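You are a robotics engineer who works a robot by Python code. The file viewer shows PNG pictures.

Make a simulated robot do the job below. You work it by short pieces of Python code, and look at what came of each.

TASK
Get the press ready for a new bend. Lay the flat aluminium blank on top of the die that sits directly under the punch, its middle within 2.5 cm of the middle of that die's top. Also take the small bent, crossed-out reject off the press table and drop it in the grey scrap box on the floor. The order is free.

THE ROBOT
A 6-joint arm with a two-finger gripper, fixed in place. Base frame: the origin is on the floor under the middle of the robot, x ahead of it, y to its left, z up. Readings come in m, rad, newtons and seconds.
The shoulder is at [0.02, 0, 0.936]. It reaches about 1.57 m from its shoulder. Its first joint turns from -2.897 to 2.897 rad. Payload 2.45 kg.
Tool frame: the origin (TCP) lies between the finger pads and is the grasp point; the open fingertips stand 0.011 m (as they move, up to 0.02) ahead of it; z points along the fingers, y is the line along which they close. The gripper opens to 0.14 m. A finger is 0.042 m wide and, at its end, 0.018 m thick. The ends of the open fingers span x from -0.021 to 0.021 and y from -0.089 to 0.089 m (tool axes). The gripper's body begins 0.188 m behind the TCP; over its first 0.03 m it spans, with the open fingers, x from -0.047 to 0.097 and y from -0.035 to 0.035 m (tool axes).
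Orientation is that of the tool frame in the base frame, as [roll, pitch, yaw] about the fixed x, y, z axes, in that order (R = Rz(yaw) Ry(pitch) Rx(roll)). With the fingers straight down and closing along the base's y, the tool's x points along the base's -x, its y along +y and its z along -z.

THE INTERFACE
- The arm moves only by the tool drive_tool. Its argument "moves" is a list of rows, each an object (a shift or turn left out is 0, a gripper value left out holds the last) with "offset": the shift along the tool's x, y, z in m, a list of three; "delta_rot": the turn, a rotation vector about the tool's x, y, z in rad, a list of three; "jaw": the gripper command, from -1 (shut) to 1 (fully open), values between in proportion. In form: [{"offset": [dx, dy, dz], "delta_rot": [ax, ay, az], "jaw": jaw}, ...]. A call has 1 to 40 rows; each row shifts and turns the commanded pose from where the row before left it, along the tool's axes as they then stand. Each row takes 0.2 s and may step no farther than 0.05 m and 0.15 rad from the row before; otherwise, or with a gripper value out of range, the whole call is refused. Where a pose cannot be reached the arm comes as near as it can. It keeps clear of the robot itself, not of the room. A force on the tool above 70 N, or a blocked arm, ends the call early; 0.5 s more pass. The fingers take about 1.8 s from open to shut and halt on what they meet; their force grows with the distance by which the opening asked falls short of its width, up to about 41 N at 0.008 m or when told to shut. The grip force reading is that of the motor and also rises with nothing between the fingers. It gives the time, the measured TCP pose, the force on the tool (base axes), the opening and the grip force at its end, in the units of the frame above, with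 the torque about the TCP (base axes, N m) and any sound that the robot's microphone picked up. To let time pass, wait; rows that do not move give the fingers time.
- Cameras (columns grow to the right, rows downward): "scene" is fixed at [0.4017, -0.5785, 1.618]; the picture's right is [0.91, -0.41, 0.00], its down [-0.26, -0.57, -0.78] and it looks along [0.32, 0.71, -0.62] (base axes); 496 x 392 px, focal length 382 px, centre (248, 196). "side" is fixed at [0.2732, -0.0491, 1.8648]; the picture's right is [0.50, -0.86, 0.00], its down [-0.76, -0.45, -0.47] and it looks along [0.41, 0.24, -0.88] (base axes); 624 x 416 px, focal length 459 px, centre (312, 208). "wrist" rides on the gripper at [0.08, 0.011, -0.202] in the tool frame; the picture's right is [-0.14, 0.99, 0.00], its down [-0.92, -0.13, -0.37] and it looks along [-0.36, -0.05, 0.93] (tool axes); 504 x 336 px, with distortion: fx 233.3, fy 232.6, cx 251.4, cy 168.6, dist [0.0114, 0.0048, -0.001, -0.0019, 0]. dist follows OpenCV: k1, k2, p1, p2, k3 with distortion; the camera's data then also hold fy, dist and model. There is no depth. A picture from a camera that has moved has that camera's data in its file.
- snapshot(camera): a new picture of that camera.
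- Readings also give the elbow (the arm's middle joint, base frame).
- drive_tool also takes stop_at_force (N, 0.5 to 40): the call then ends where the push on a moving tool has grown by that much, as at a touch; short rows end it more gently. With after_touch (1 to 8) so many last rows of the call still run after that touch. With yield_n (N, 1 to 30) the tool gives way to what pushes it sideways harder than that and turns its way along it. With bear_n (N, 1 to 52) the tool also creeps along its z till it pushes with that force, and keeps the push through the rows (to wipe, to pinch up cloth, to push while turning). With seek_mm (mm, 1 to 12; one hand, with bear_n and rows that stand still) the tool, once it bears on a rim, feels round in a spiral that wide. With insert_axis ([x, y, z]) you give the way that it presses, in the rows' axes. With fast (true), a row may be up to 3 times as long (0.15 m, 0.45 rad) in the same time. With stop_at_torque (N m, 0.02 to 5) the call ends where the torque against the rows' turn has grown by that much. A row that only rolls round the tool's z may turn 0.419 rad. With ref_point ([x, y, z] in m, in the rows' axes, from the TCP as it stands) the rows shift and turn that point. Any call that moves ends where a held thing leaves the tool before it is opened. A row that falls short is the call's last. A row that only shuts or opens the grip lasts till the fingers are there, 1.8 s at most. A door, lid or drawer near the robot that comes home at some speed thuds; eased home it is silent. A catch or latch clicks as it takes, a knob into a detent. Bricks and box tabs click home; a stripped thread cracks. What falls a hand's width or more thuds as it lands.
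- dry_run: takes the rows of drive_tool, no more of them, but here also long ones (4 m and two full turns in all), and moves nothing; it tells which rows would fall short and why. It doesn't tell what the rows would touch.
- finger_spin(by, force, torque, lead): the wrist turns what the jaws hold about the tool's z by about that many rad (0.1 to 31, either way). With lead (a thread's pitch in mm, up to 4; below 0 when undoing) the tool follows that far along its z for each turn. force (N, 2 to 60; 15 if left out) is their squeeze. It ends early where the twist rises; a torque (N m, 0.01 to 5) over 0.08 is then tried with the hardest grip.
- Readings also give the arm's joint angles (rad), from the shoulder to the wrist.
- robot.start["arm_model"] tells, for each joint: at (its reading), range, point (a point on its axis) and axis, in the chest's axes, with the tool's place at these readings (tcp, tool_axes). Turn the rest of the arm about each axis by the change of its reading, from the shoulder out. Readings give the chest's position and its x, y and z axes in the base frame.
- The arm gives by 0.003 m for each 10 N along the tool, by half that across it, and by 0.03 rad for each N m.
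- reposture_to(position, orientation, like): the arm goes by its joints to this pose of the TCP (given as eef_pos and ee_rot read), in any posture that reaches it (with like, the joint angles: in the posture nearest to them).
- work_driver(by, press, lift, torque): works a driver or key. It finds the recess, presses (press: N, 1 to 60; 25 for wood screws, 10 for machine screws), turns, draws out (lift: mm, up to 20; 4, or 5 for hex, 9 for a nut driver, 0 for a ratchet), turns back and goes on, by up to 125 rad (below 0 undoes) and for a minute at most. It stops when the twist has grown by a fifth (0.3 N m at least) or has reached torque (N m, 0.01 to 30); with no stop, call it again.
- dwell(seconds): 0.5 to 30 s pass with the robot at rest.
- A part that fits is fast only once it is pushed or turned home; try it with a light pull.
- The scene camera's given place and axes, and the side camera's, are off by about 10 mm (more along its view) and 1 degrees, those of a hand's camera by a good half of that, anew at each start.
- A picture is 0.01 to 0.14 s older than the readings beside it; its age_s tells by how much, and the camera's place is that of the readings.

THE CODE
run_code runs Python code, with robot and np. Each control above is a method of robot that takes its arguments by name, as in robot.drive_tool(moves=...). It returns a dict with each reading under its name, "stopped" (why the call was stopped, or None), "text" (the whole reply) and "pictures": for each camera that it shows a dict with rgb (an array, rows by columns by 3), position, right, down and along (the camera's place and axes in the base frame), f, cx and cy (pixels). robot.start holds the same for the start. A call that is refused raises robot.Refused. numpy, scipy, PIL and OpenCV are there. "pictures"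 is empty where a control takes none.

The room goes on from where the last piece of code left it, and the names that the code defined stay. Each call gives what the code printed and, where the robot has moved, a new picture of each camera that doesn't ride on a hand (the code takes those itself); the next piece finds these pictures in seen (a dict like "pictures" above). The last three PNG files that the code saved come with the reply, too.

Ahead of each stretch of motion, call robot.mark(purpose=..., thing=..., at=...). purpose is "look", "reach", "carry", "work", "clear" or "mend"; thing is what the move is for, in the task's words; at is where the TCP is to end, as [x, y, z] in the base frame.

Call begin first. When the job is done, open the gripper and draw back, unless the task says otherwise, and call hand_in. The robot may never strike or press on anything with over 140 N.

Request:
begin()

```text
The code runs in /workdir/runs/start0.
time_s: 0.0
eef_pos: [0.4911, 0.4879, 1.3705]
ee_rot: [-3.14, 0.001, 3.142]
ft_force: [-0.4, 0.0, -0.8]
ft_torque: [-0.03, -0.01, 0.02]
grip_width: 0.1401
gripper_force: 0.0
joint angles: [-0.803, 0.117, 0.0, 1.422, 0.0, 1.602, 0.803]
elbow: [0.1089, 0.0934, 1.6244]
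chest position: [-0.0005, 0.001, 0.9373]
chest axes: [[1.0, -0.0002, -0.0001], [0.0002, 1.0, -0.0001], [0.0001, 0.0001, 1.0]]
at 0 s; pictures: scene, side
```

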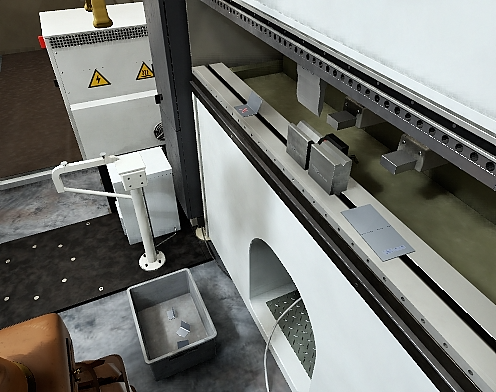

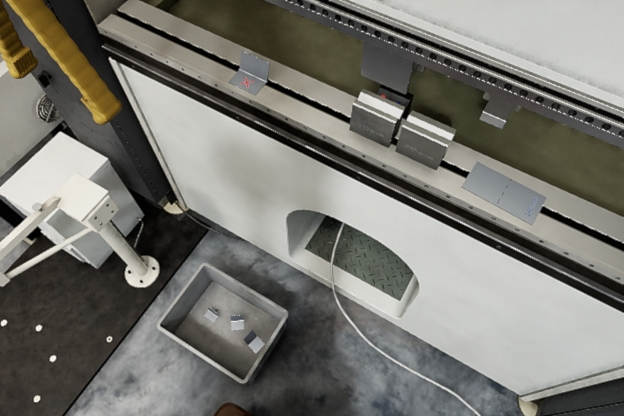

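```python
from PIL import Image
import cv2
print(robot.start.keys())
print(robot.start['text'])
print(robot.start['arm_model'])
P=robot.start['pictures']
for k,v in P.items():
    print(k,{a:(b if a!='rgb' else b.shape) for a,b in v.items()})
w=robot.snapshot(camera='wrist')
print(w['text'])
W0=w['pictures']['wrist']
print({a:(b if a!='rgb' else b.shape) for a,b in W0.items()})
def save(p,name,box=None,s=3):
    im=Image.fromarray(np.asarray(p['rgb'] if isinstance(p,dict) else p).astype(np.uint8))
    if box: im=im.crop(box)
    im=im.resize((int(im.width*s),int(im.height*s)),Image.BICUBIC); im.save(name)
save(P['scene'],'scene.png',s=3);save(P['side'],'side.png',s=2.5);save(W0,'wrist.png',s=3)
```

```text
dict_keys(['stopped', 'text', 'time_s', 'eef_pos', 'ee_rot', 'ft_force', 'ft_torque', 'grip_width', 'gripper_force', 'joint angles', 'elbow', 'chest position', 'chest axes', 'pictures', 'arm_model'])
time_s: 0.0
eef_pos: [0.4911, 0.4879, 1.3705]
ee_rot: [-3.14, 0.001, 3.142]
ft_force: [-0.4, 0.0, -0.8]
ft_torque: [-0.03, -0.01, 0.02]
grip_width: 0.1401
gripper_force: 0.0
joint angles: [-0.803, 0.117, 0.0, 1.422, 0.0, 1.602, 0.803]
elbow: [0.1089, 0.0934, 1.6244]
chest position: [-0.0005, 0.001, 0.9373]
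chest axes: [[1.0, -0.0002, -0.0001], [0.0002, 1.0, -0.0001], [0.0001, 0.0001, 1.0]]
{'at': [-0.80303, 0.11641, 0.0, 1.42262, -0.0007, 1.60134, 0.80355], 'range': [[-2.86234, 2.86234], [-1.46608, 2.05949], [0.0, 0.0], [0.03491, 2.56563], [-2.86234, 2.86234], [-2.00713, 2.00713], [-3.00197, 3.00197]], 'point': [[0.02, -0.0001, -0.2169], [0.02, -0.0001, 0.0003], [0.0369, 0.0175, 0.2088], [0.1096, 0.0928, 0.6899], [0.2307, 0.2182, 0.7436], [0.4903, 0.4872, 0.7555], [0.4904, 0.4872, 0.6855]], 'axis': [[0.0001, 0.0001, -1.0], [-0.7195, 0.6945, 0.0], [0.0, 0.0, 0.0], [-0.7195, 0.6945, 0.0], [0.6942, 0.7191, 0.0318], [-0.7195, 0.6945, -0.0007], [0.0013, 0.0003, -1.0]], 'slides': [False, False, False, False, False, False, False], 'tcp': [0.4907, 0.4873, 0.4355], 'tool_axes': [[-1.0, 0.0006, -0.0013], [0.0006, 1.0, 0.0003], [0.0013, 0.0003, -1.0]]}
scene {'position': array([ 0.4017, -0.5785,  1.618 ]), 'right': array([ 0.9121, -0.4101,  0.    ]), 'down': array([-0.2558, -0.569 , -0.7816]), 'along': array([ 0.3205,  0.7128, -0.6238]), 'f': 382.5, 'cx': 248.0, 'cy': 196.0, 'age_s': 0.041, 'rgb': (392, 496, 3)}
wrist {'position': array([0.4115, 0.4984, 1.5718]), 'right': array([1.385e-01, 9.904e-01, 9.000e-04]), 'down': array([ 0.9206, -0.129 ,  0.3685]), 'along': array([ 0.3651, -0.0502, -0.9297]), 'f': 233.3, 'cx': 251.4, 'cy': 168.6, 'fy': 232.6, 'dist': array([ 0.0114,  0.0048, -0.001 , -0.0019,  0.    ]), 'model': 'radial', 'age_s': 0.045, 'rgb': (336, 504, 3)}
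side {'position': array([ 0.2732, -0.0491,  1.8648]), 'right': array([ 0.5042, -0.8636,  0.    ]), 'down': array([-0.7623, -0.445 , -0.4699]), 'along': array([ 0.4058,  0.2369, -0.8827]), 'f': 459.4, 'cx': 312.0, 'cy': 208.0, 'age_s': 0.037, 'rgb': (416, 624, 3)}
taken
{'position': array([0.4115, 0.4984, 1.5718]), 'right': array([1.385e-01, 9.904e-01, 9.000e-04]), 'down': array([ 0.9206, -0.129 ,  0.3685]), 'along': array([ 0.3651, -0.0502, -0.9297]), 'f': 233.3, 'cx': 251.4, 'cy': 168.6, 'fy': 232.6, 'dist': array([ 0.0114,  0.0048, -0.001 , -0.0019,  0.    ]), 'model': 'radial', 'age_s': 0.045, 'rgb': (336, 504, 3)}
at 0 s; pictures: scene.png, side.png, wrist.png
```

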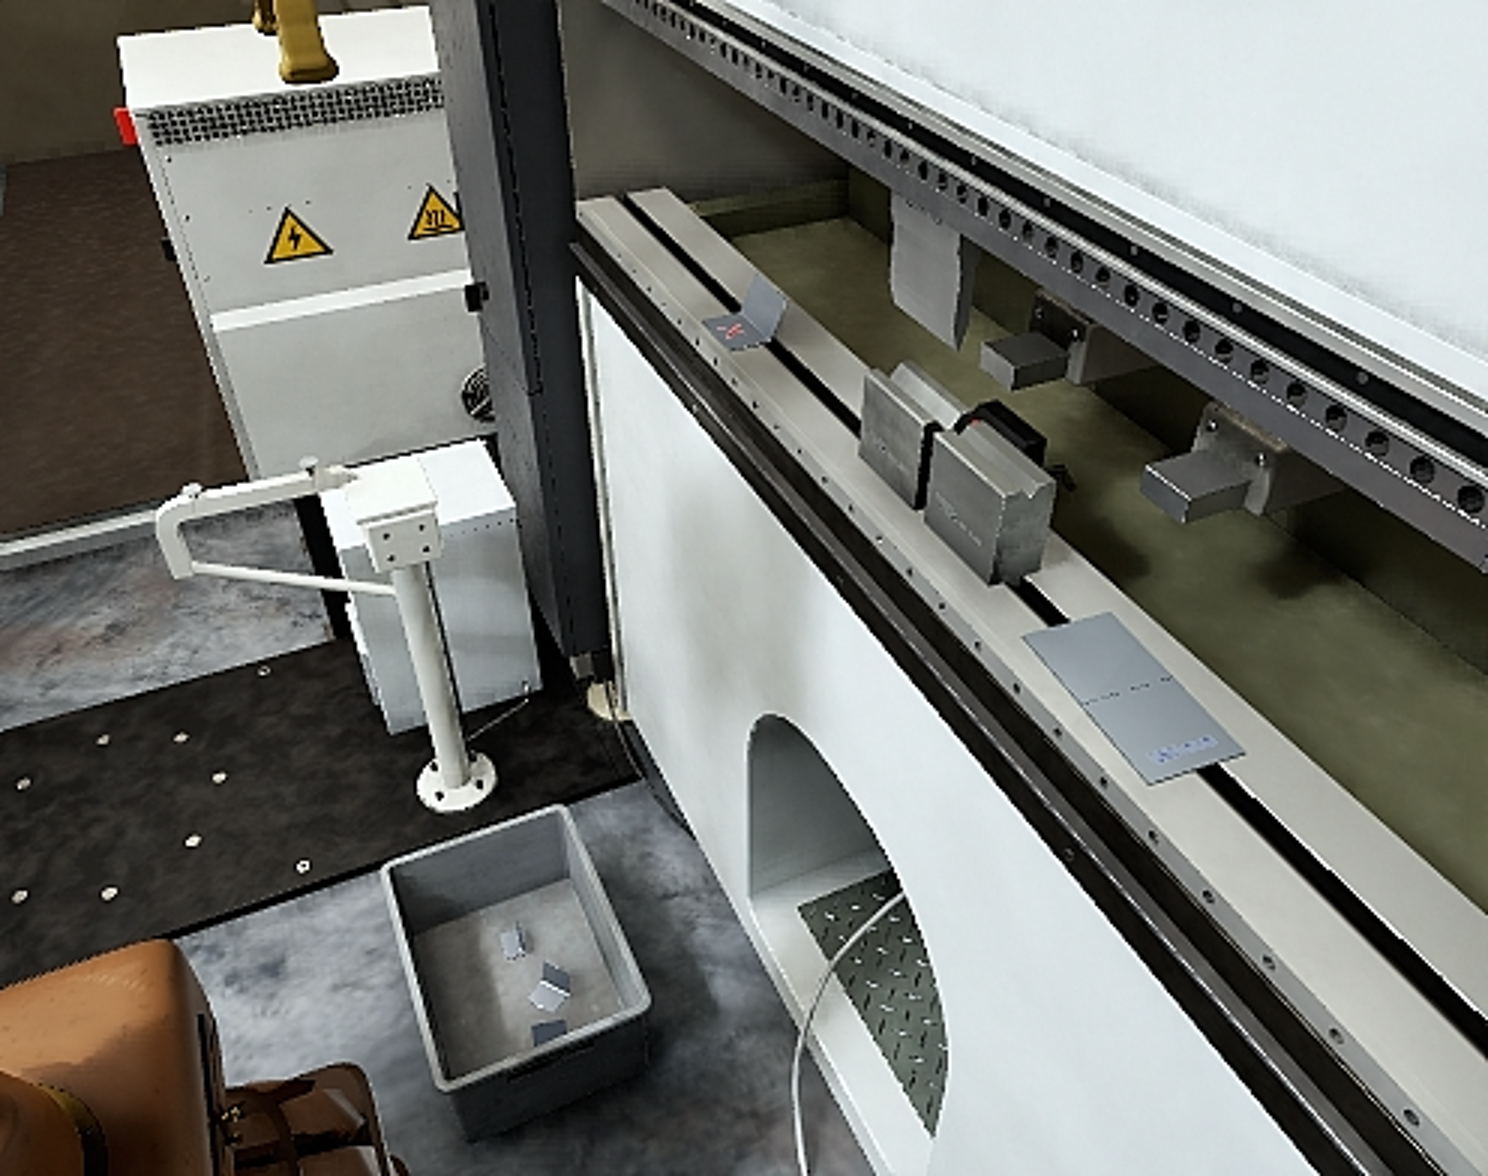

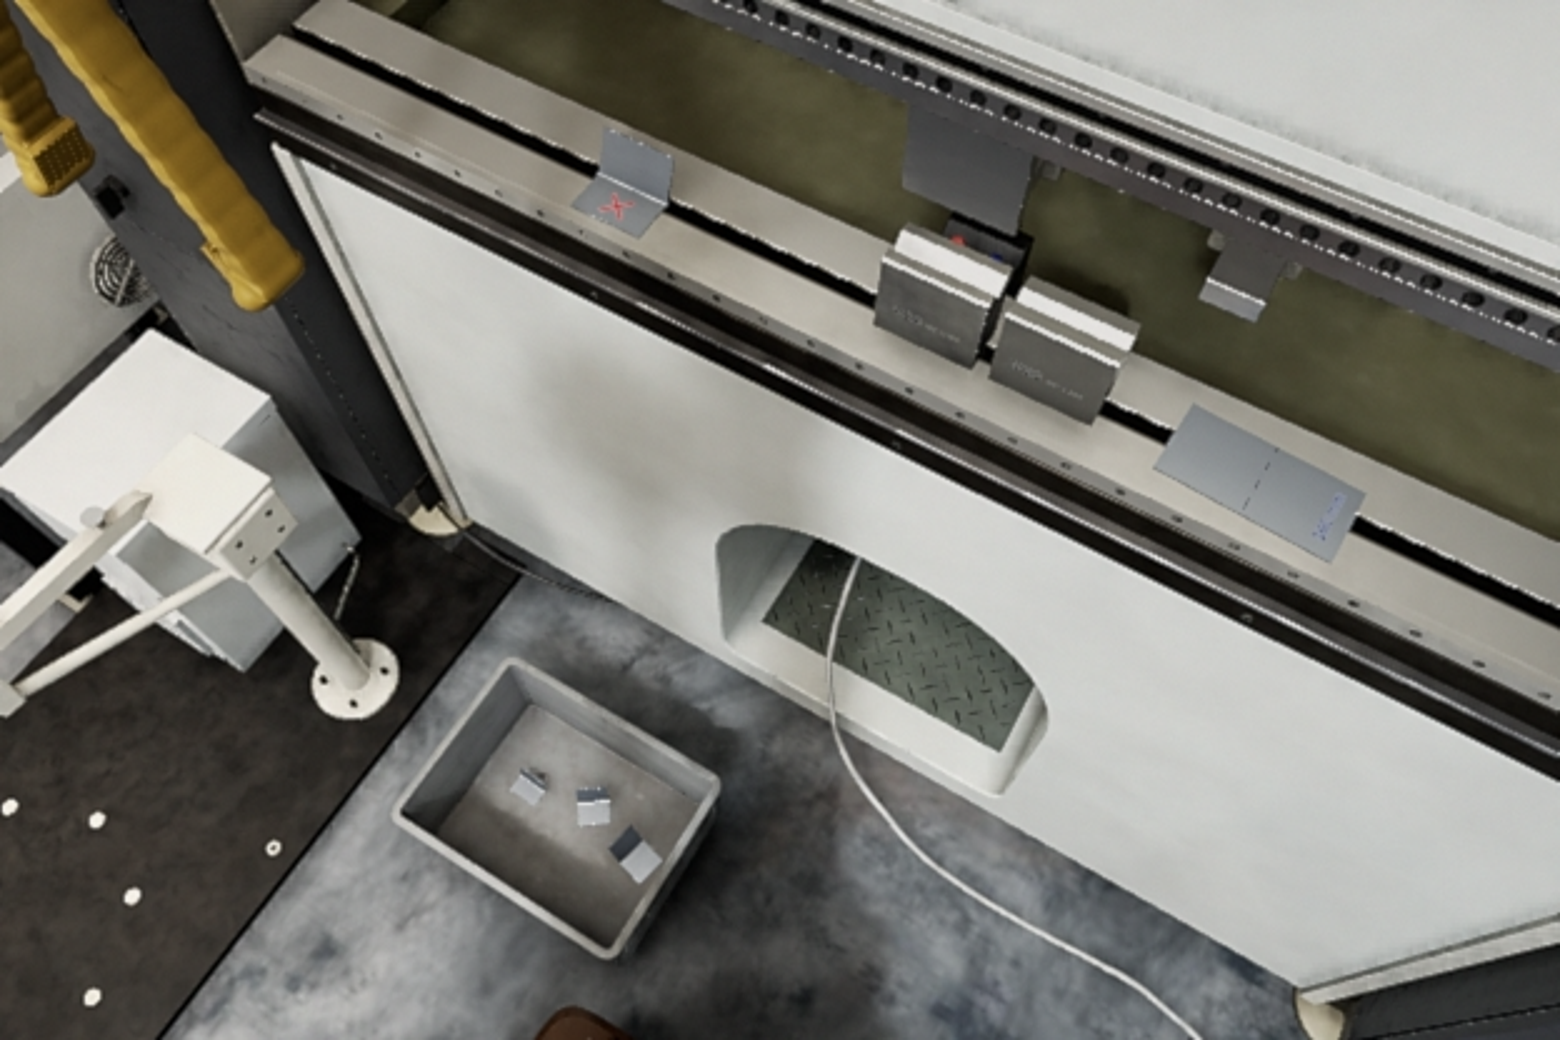

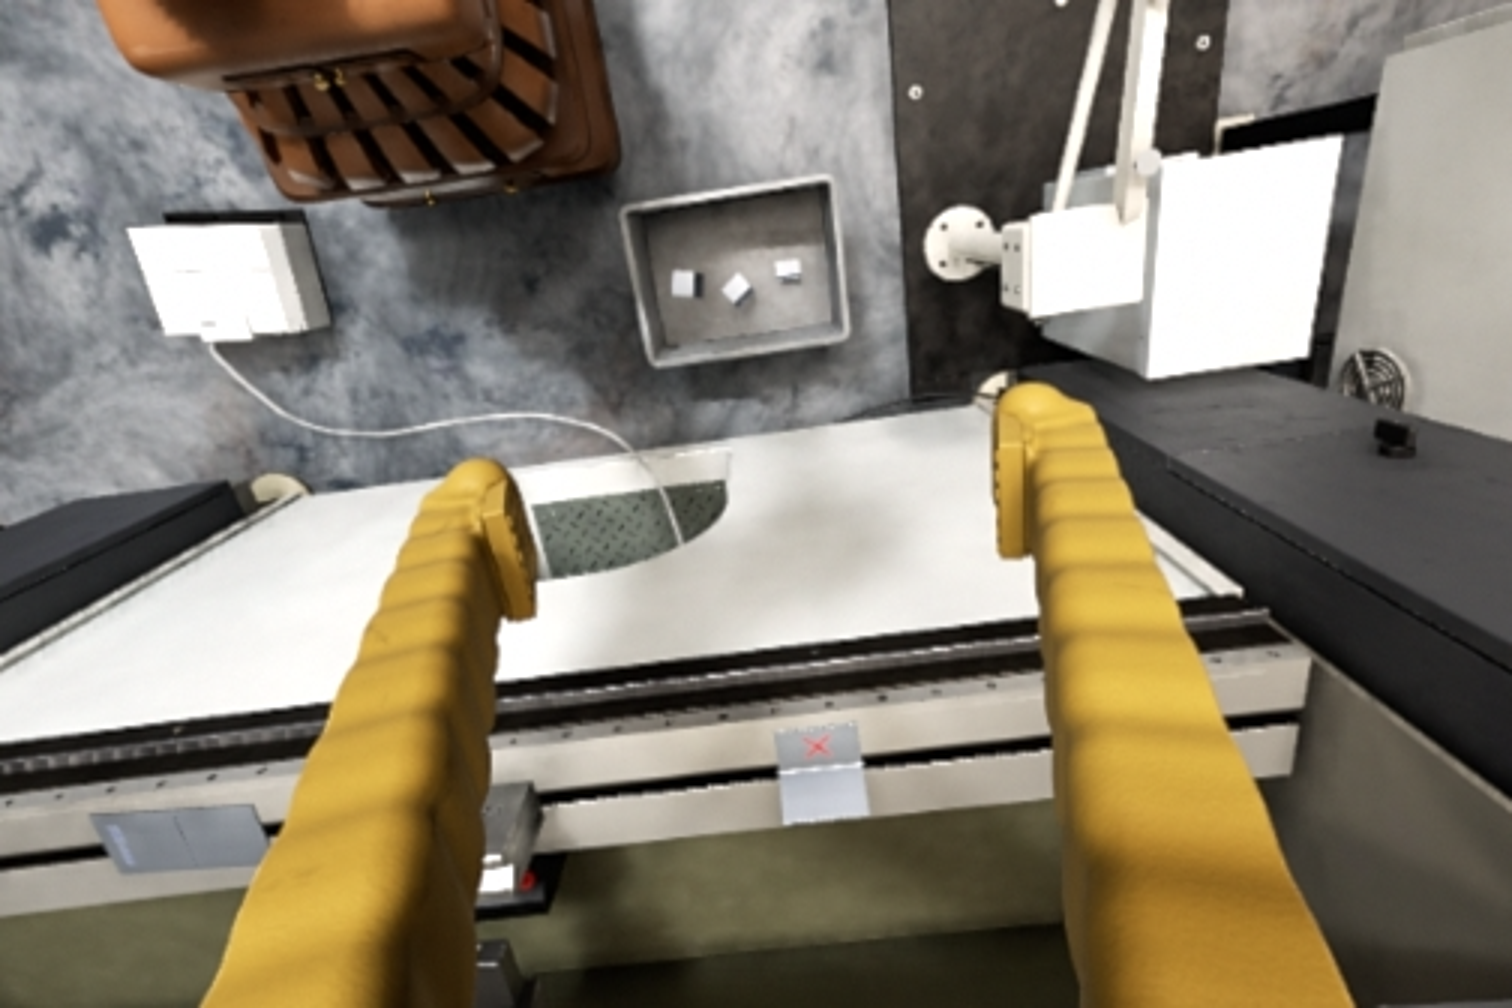

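```python
from PIL import ImageDraw
def avg(cam,n=6):
    ps=[robot.snapshot(camera=cam)['pictures'][cam] for i in range(n)]
    p=dict(ps[-1]); p['rgb']=np.mean([q['rgb'].astype(float) for q in ps],0).round().astype(np.uint8); return p
S0=avg('scene');D0=avg('side');W0=avg('wrist')
def zoom(p,name,box,s=8,pts=None,step=10):
    im=Image.fromarray(p['rgb']).crop(box)
    im=im.resize((int(im.width*s),int(im.height*s)),Image.BICUBIC)
    d=ImageDraw.Draw(im)
    # coordinates: continuous, pixel centre = integer+0.5
    for x in range((box[0]//step+1)*step,box[2],step):
        d.line([((x-box[0])*s,0),((x-box[0])*s,8)],fill=(255,255,0)); d.text(((x-box[0])*s+2,8),str(x),fill=(255,255,0))
    for y in range((box[1]//step+1)*step,box[3],step):
        d.line([(0,(y-box[1])*s),(8,(y-box[1])*s)],fill=(255,255,0)); d.text((10,(y-box[1])*s-4),str(y),fill=(255,255,0))
    if pts is not None:
        for q in pts:
            X=(q[0]-box[0])*s;Y=(q[1]-box[1])*s
            d.ellipse([X-3,Y-3,X+3,Y+3],outline=(0,255,0))
    im.save(name)
zoom(S0,'a.png',(270,50,430,270),6)
zoom(D0,'b.png',(335,25,555,235),6)
zoom(W0,'c.png',(20,220,300,336),5)
```

```text
at 0 s; pictures: a.png, b.png, c.png
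```

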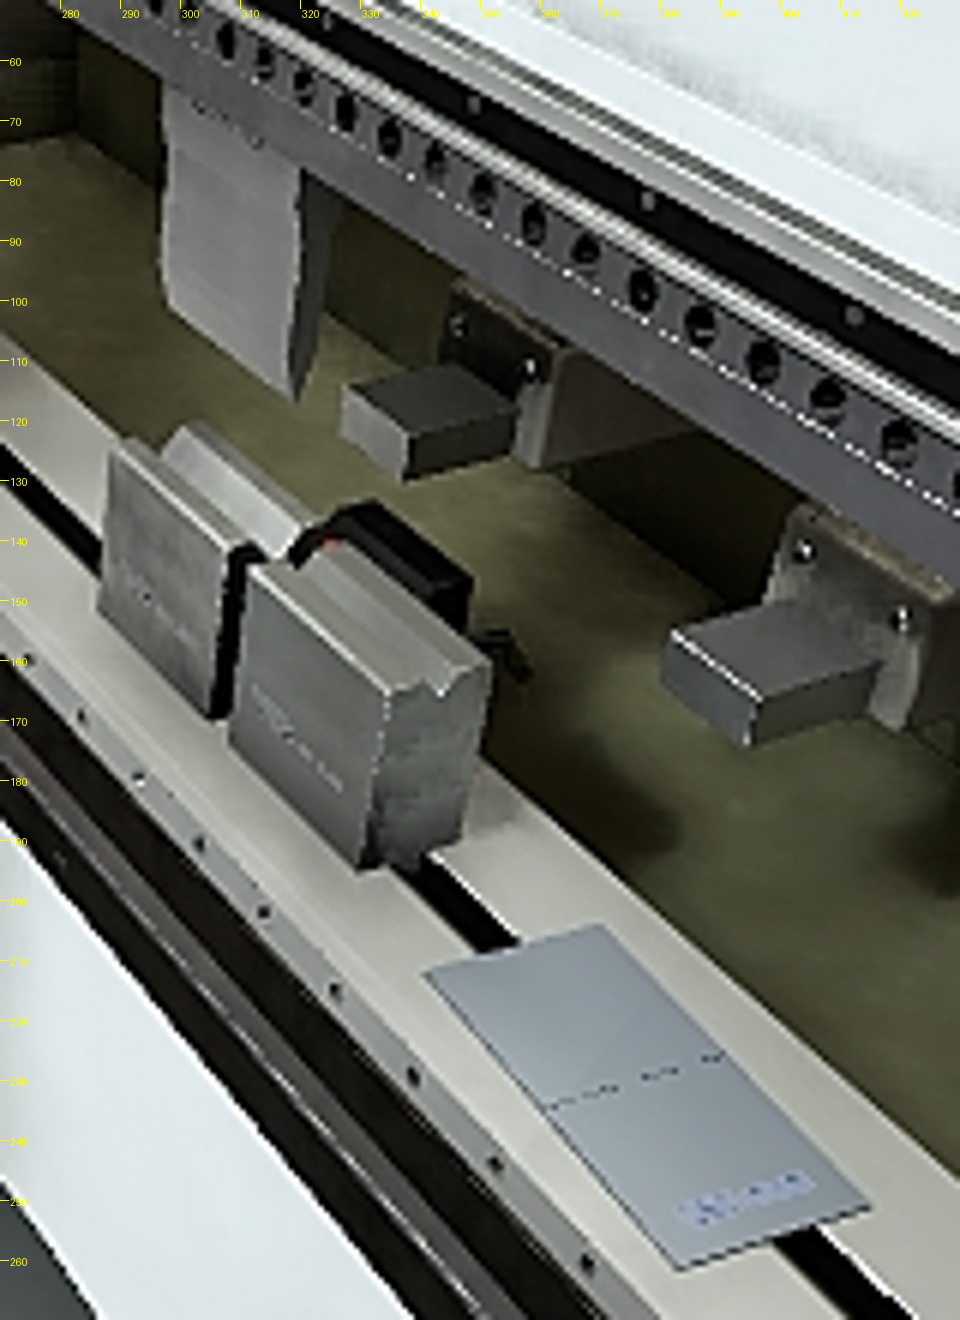

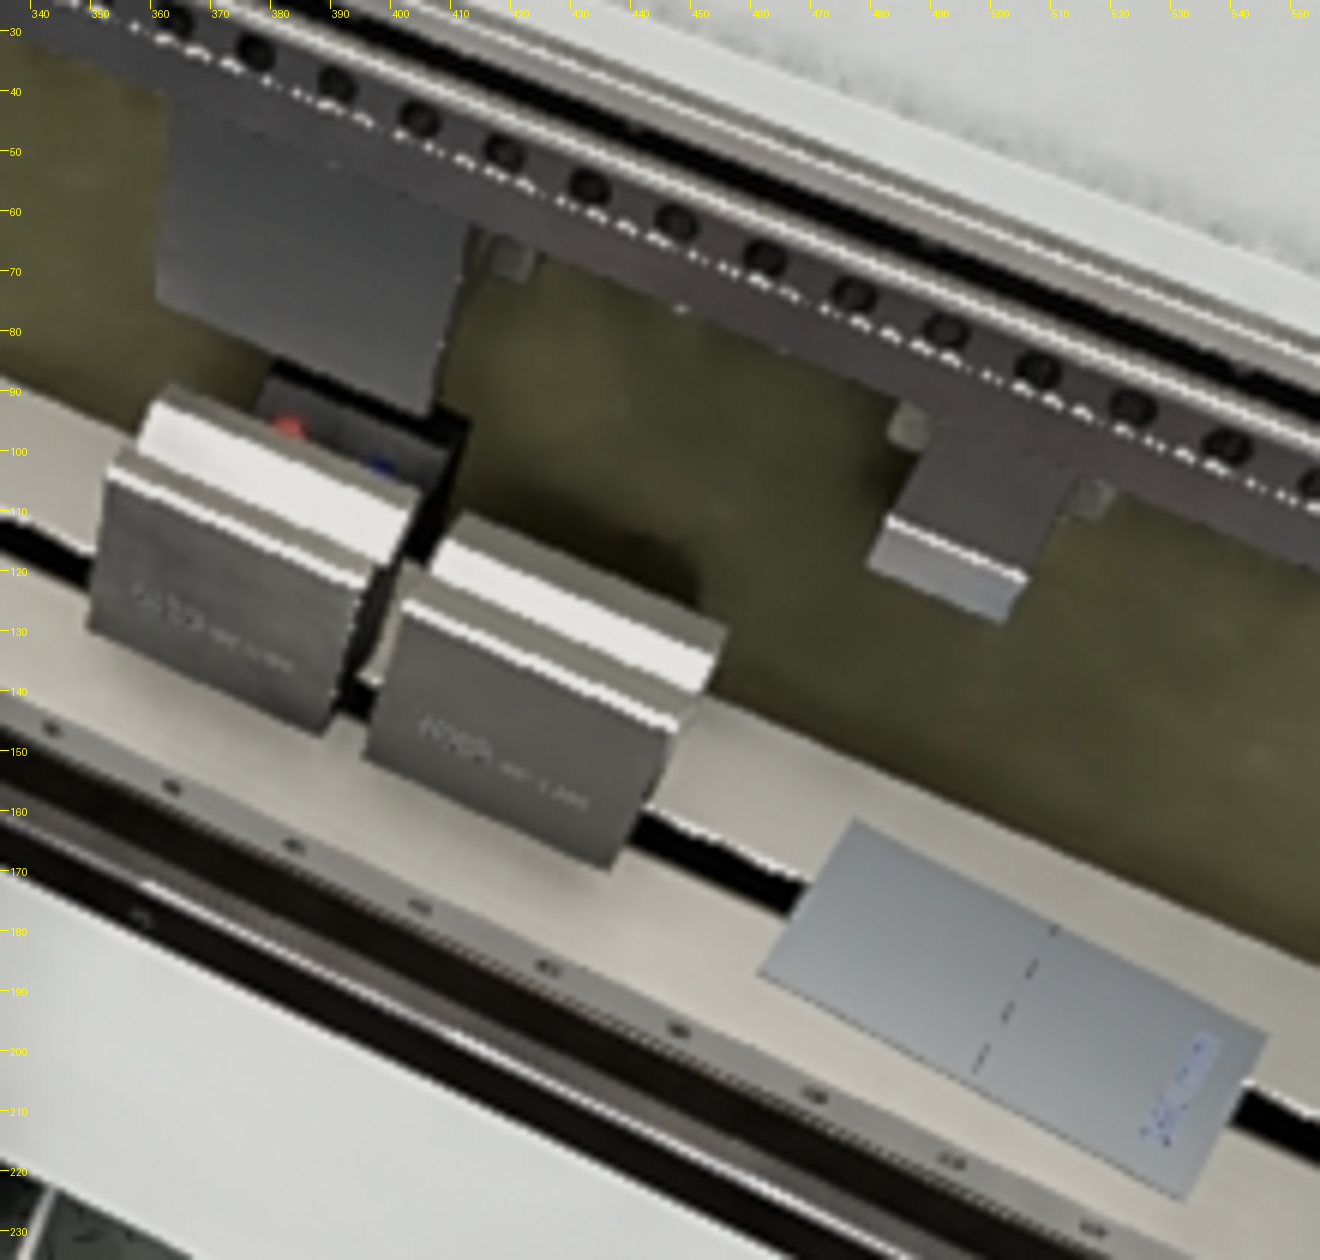

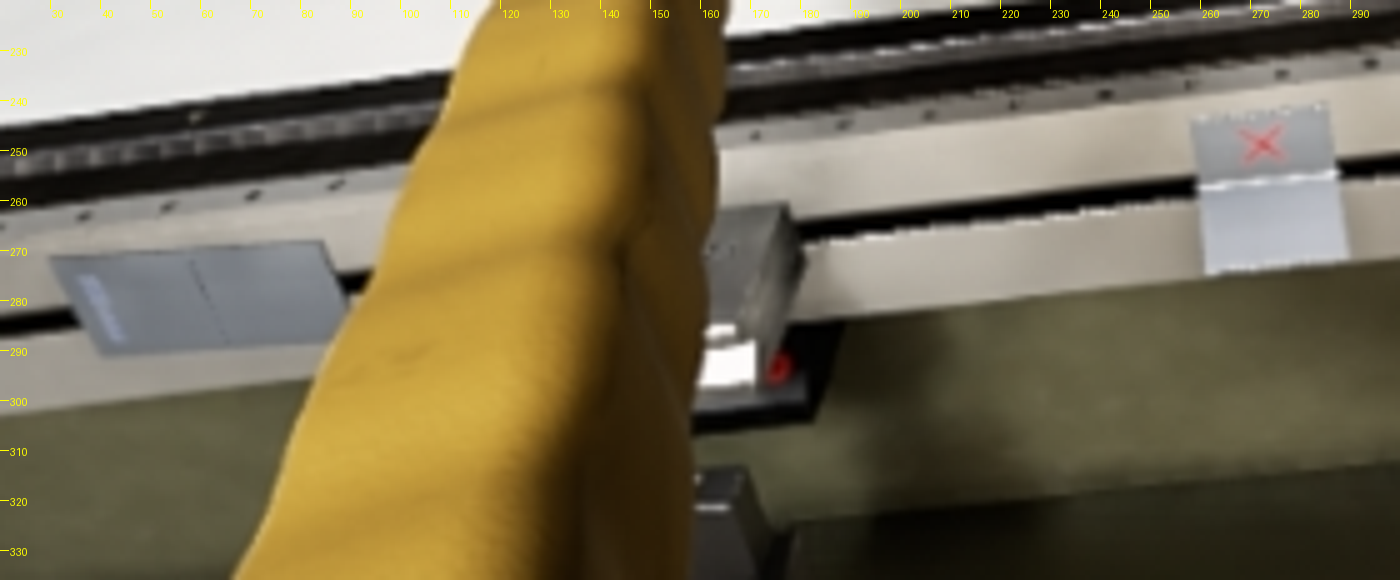

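```python
zoom(S0,'a.png',(180,50,300,140),10)
zoom(D0,'b.png',(90,0,300,120),7)
zoom(W0,'c.png',(240,190,450,290),7)
def ray(p,uv):
    u,v=uv
    if 'dist' in p:
        K=np.array([[p['f'],0,p['cx']],[0,p['fy'],p['cy']],[0,0,1]])
        x,y=cv2.undistortPoints(np.array([[[u,v]]],float),K,np.array(p['dist'],float))[0,0]
    else:
        x=(u-p['cx'])/p['f'];y=(v-p['cy'])/p['f']
    d=x*p['right']+y*p['down']+p['along']
    return np.array(p['position']),d/np.linalg.norm(d)
def proj(p,X):
    X=np.atleast_2d(X)-p['position']
    x=X@p['right']/(X@p['along']);y=X@p['down']/(X@p['along'])
    if 'dist' in p:
        k1,k2,p1,p2,k3=p['dist'];r2=x*x+y*y;c=1+k1*r2+k2*r2*r2
        x,y=x*c+2*p1*x*y+p2*(r2+2*x*x),y*c+p1*(r2+2*y*y)+2*p2*x*y
        return np.c_[p['f']*x+p['cx'],p['fy']*y+p['cy']]
    return np.c_[p['f']*x+p['cx'],p['f']*y+p['cy']]
def tri(obs):
    A=np.zeros((3,3));b=np.zeros(3)
    for p,uv in obs:
        o,d=ray(p,uv);M=np.eye(3)-np.outer(d,d);A+=M;b+=M@o
    X=np.linalg.solve(A,b)
    return X,[np.round(proj(p,X)[0]-uv,1) for p,uv in obs]
def onz(p,uv,z):
    o,d=ray(p,uv);return o+d*(z-o[2])/d[2]
np.set_printoptions(precision=4,suppress=True)
sa=lambda x,y:(270+x/6,50+y/6)
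db=lambda x,y:(335+x/6,25+y/6)
wc=lambda x,y:(20+x/5,220+y/5)
C={
'bl_nl':dict(S=sa(423,973),D=db(757,973),W=wc(322,241)),
'bl_fl':dict(S=sa(600,924),D=db(855,818)),
'bl_fr':dict(S=sa(872,1208),D=db(1269,1035),W=wc(102,356)),
'bl_nr':dict(S=sa(678,1270),D=db(1184,1201),W=wc(50,256)),
'd2_bnr':dict(S=sa(360,870),D=db(609,870)),
'd2_bnl':dict(S=sa(229,738),D=db(364,756)),
'd2_tnr':dict(S=sa(388,694),D=db(678,727)),
'd2_tfr':dict(S=sa(490,660),D=db(728,629)),
'd2_tnl':dict(S=sa(249,568),D=db(401,602)),
'd1_tnl':dict(S=sa(110,444),D=db(108,470)),
'd1_tnr':dict(S=sa(228,551),D=db(366,584)),
'd1_tfl':dict(S=sa(193,421),D=db(172,384)),
'd1_bnl':dict(S=sa(98,607),D=db(88,629),W=wc(785,204)),
'd1_bnr':dict(S=sa(210,718),D=db(323,737)),
'p_r':dict(S=sa(295,403),D=db(430,417)),
'p_l':dict(S=sa(168,303),D=db(156,298)),
}
cams=dict(S=S0,D=D0,W=W0)
for k,v in C.items():
    print(k,*tri([(cams[c],np.array(uv)) for c,uv in v.items()]))
```

```text
bl_nl [ 0.8645 -0.0641  1.0355] [array([-0.5,  3.1]), array([-1.6, -4.9]), array([-2.1, -0.5])]
bl_fl [ 0.9277 -0.0782  1.0532] [array([-2.3,  1.7]), array([ 1.8, -2.6])]
bl_fr [ 0.932  -0.2282  1.0349] [array([-1.3,  3.6]), array([-0.9, -5.1]), array([-1.9, -0.2])]
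bl_nr [ 0.8539 -0.2227  1.0342] [array([-1.3,  3.6]), array([-1.1, -4.8]), array([-2., -0.])]
d2_bnr [ 0.864  -0.0113  1.052 ] [array([-2.1,  1.6]), array([ 1.6, -2.5])]
d2_bnl [0.8614 0.0832 1.0559] [array([-1.8,  1.4]), array([ 1.4, -2.4])]
d2_tnr [ 0.8629 -0.013   1.1377] [array([-1.8,  1.4]), array([ 1.5, -2.2])]
d2_tfr [ 0.9078 -0.0124  1.1395] [array([-2.1,  1.7]), array([ 1.8, -2.6])]
d2_tnl [0.864  0.0859 1.1374] [array([-1.6,  1.3]), array([ 1.3, -2.1])]
d1_tnl [0.8612 0.1951 1.141 ] [array([-1.2,  1. ]), array([ 1. , -1.8])]
d1_tnr [0.8626 0.0988 1.1392] [array([-1.3,  1.1]), array([ 1.1, -1.8])]
d1_tfl [0.9015 0.1923 1.1453] [array([-1. ,  0.8]), array([ 0.8, -1.4])]
d1_bnl [0.8744 0.2106 1.0398] [array([-0. ,  2.8]), array([-2.6, -4.6]), array([-2.2, -0.2])]
d1_bnr [0.8617 0.0995 1.0557] [array([-1.8,  1.4]), array([ 1.4, -2.4])]
p_r [0.8844 0.0973 1.2005] [array([-1.6,  1.4]), array([ 1.4, -2.2])]
p_l [0.8839 0.1947 1.2018] [array([-1.4,  1.2]), array([ 1.2, -2.1])]
at 0 s; pictures: a.png, b.png, c.png
```

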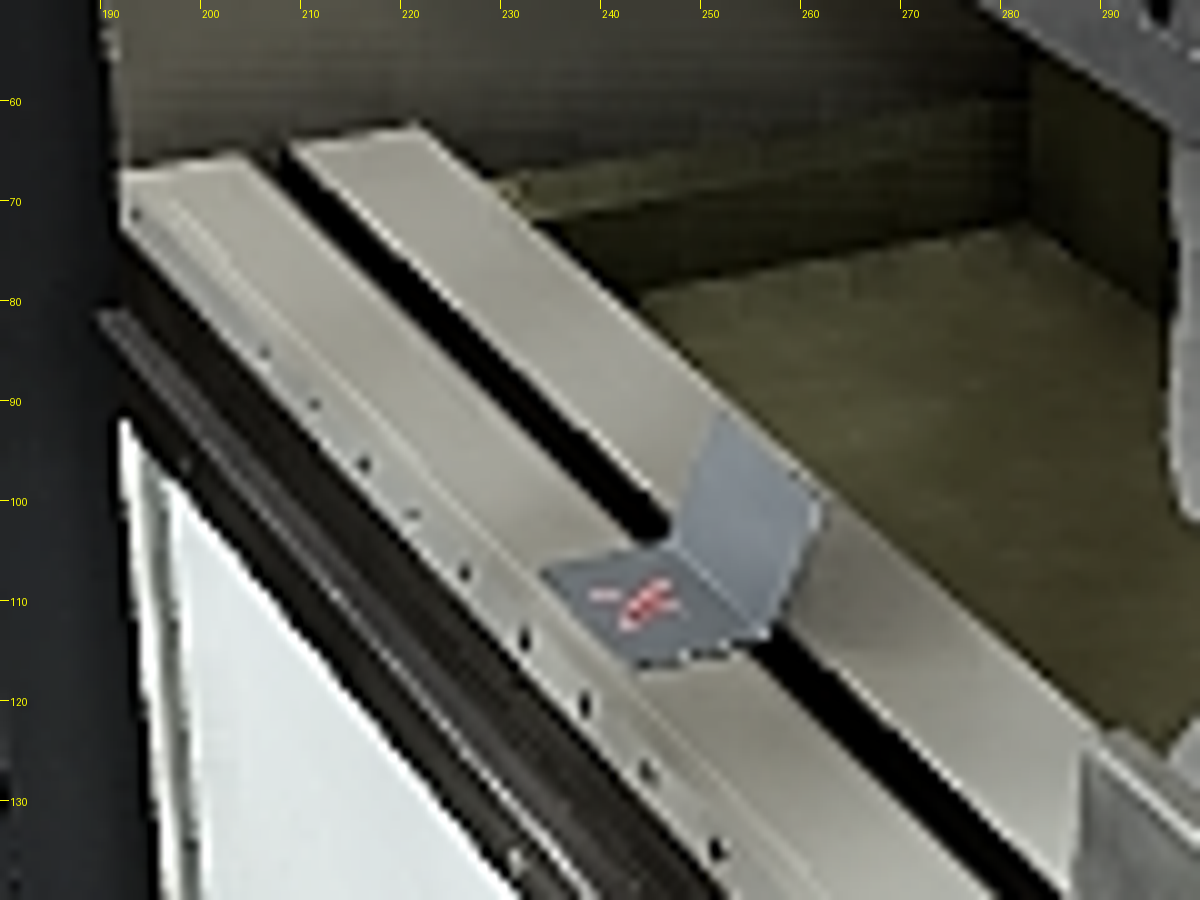

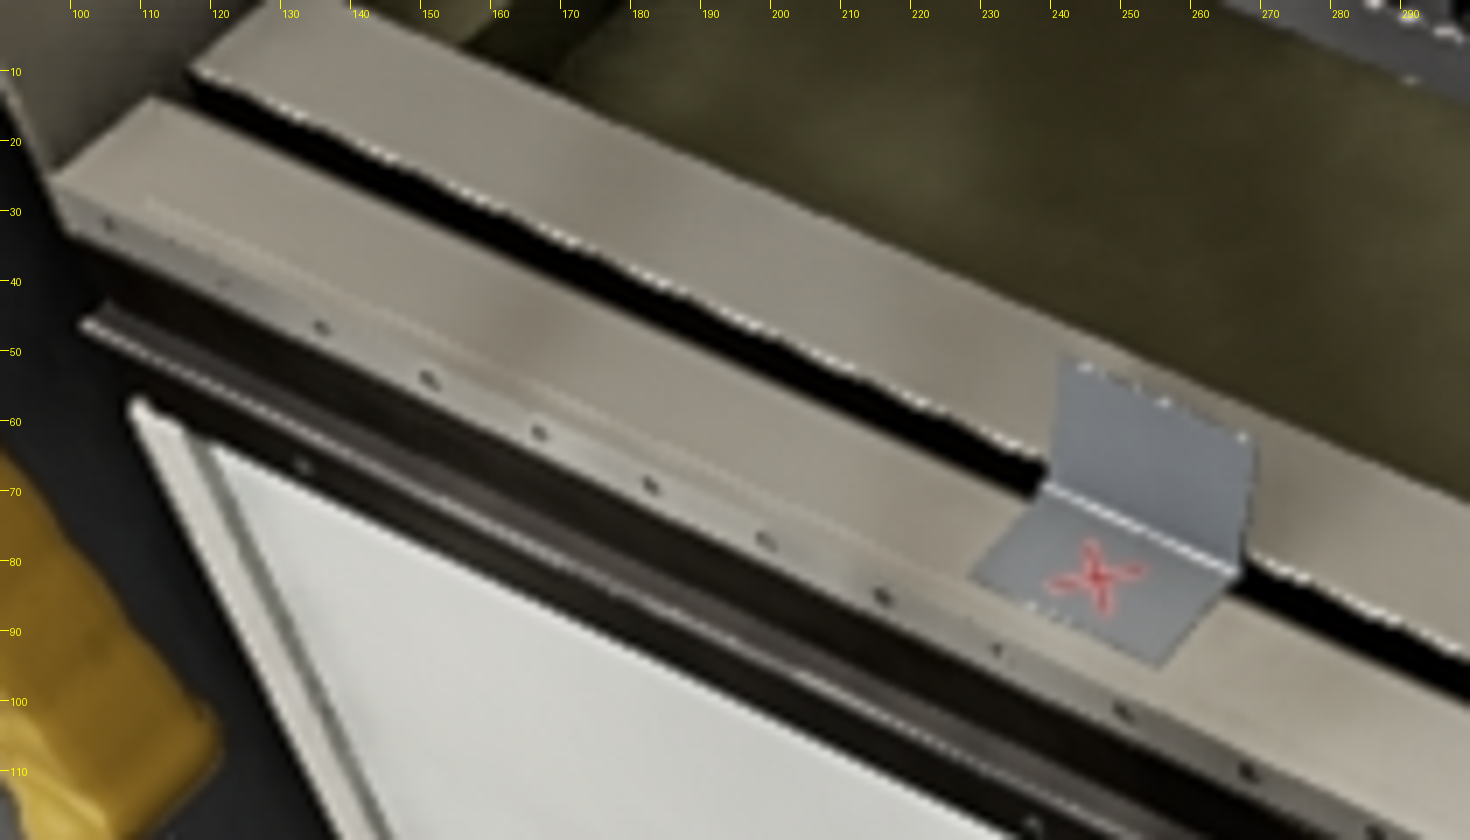

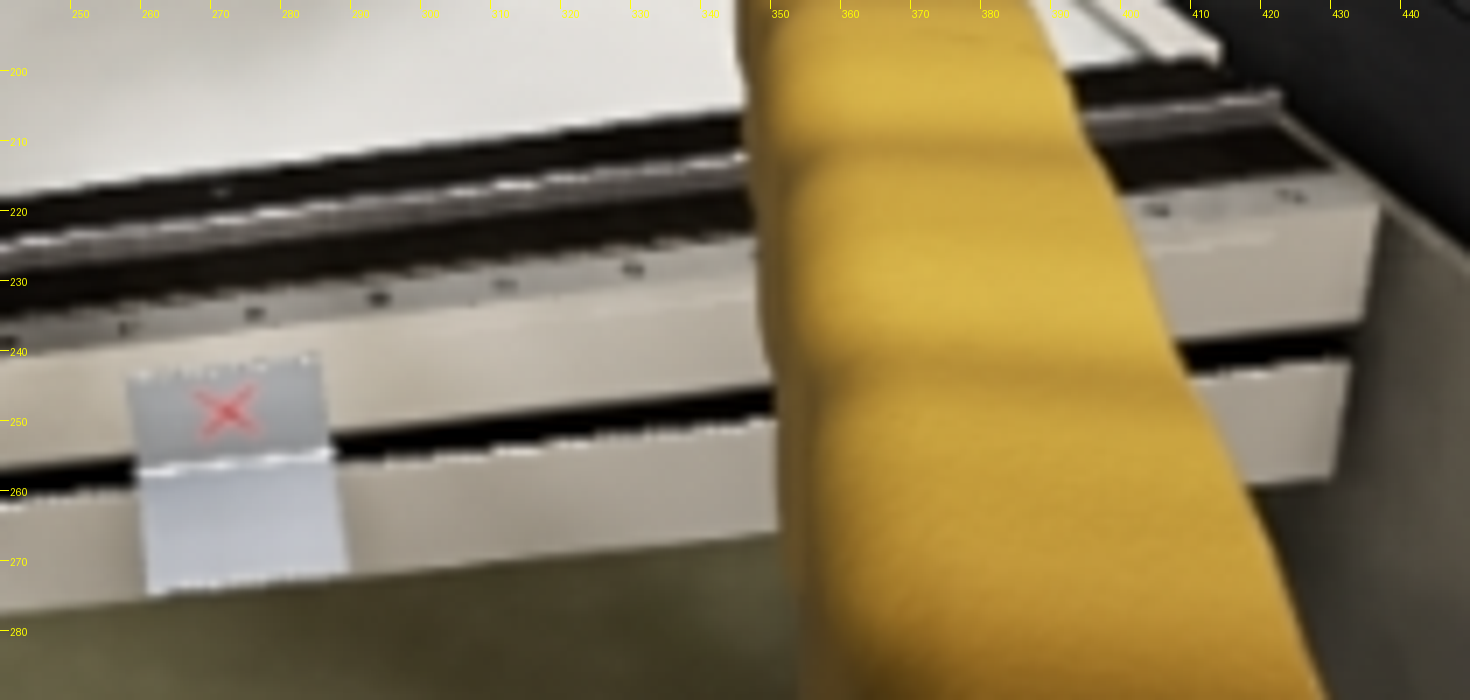

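```python
zoom(S0,'a.png',(0,210,330,392),4.5)
zoom(D0,'b.png',(0,190,320,416),4.5)
zoom(W0,'c.png',(160,0,420,200),5)
```

```text
at 0 s; pictures: a.png, b.png, c.png
```

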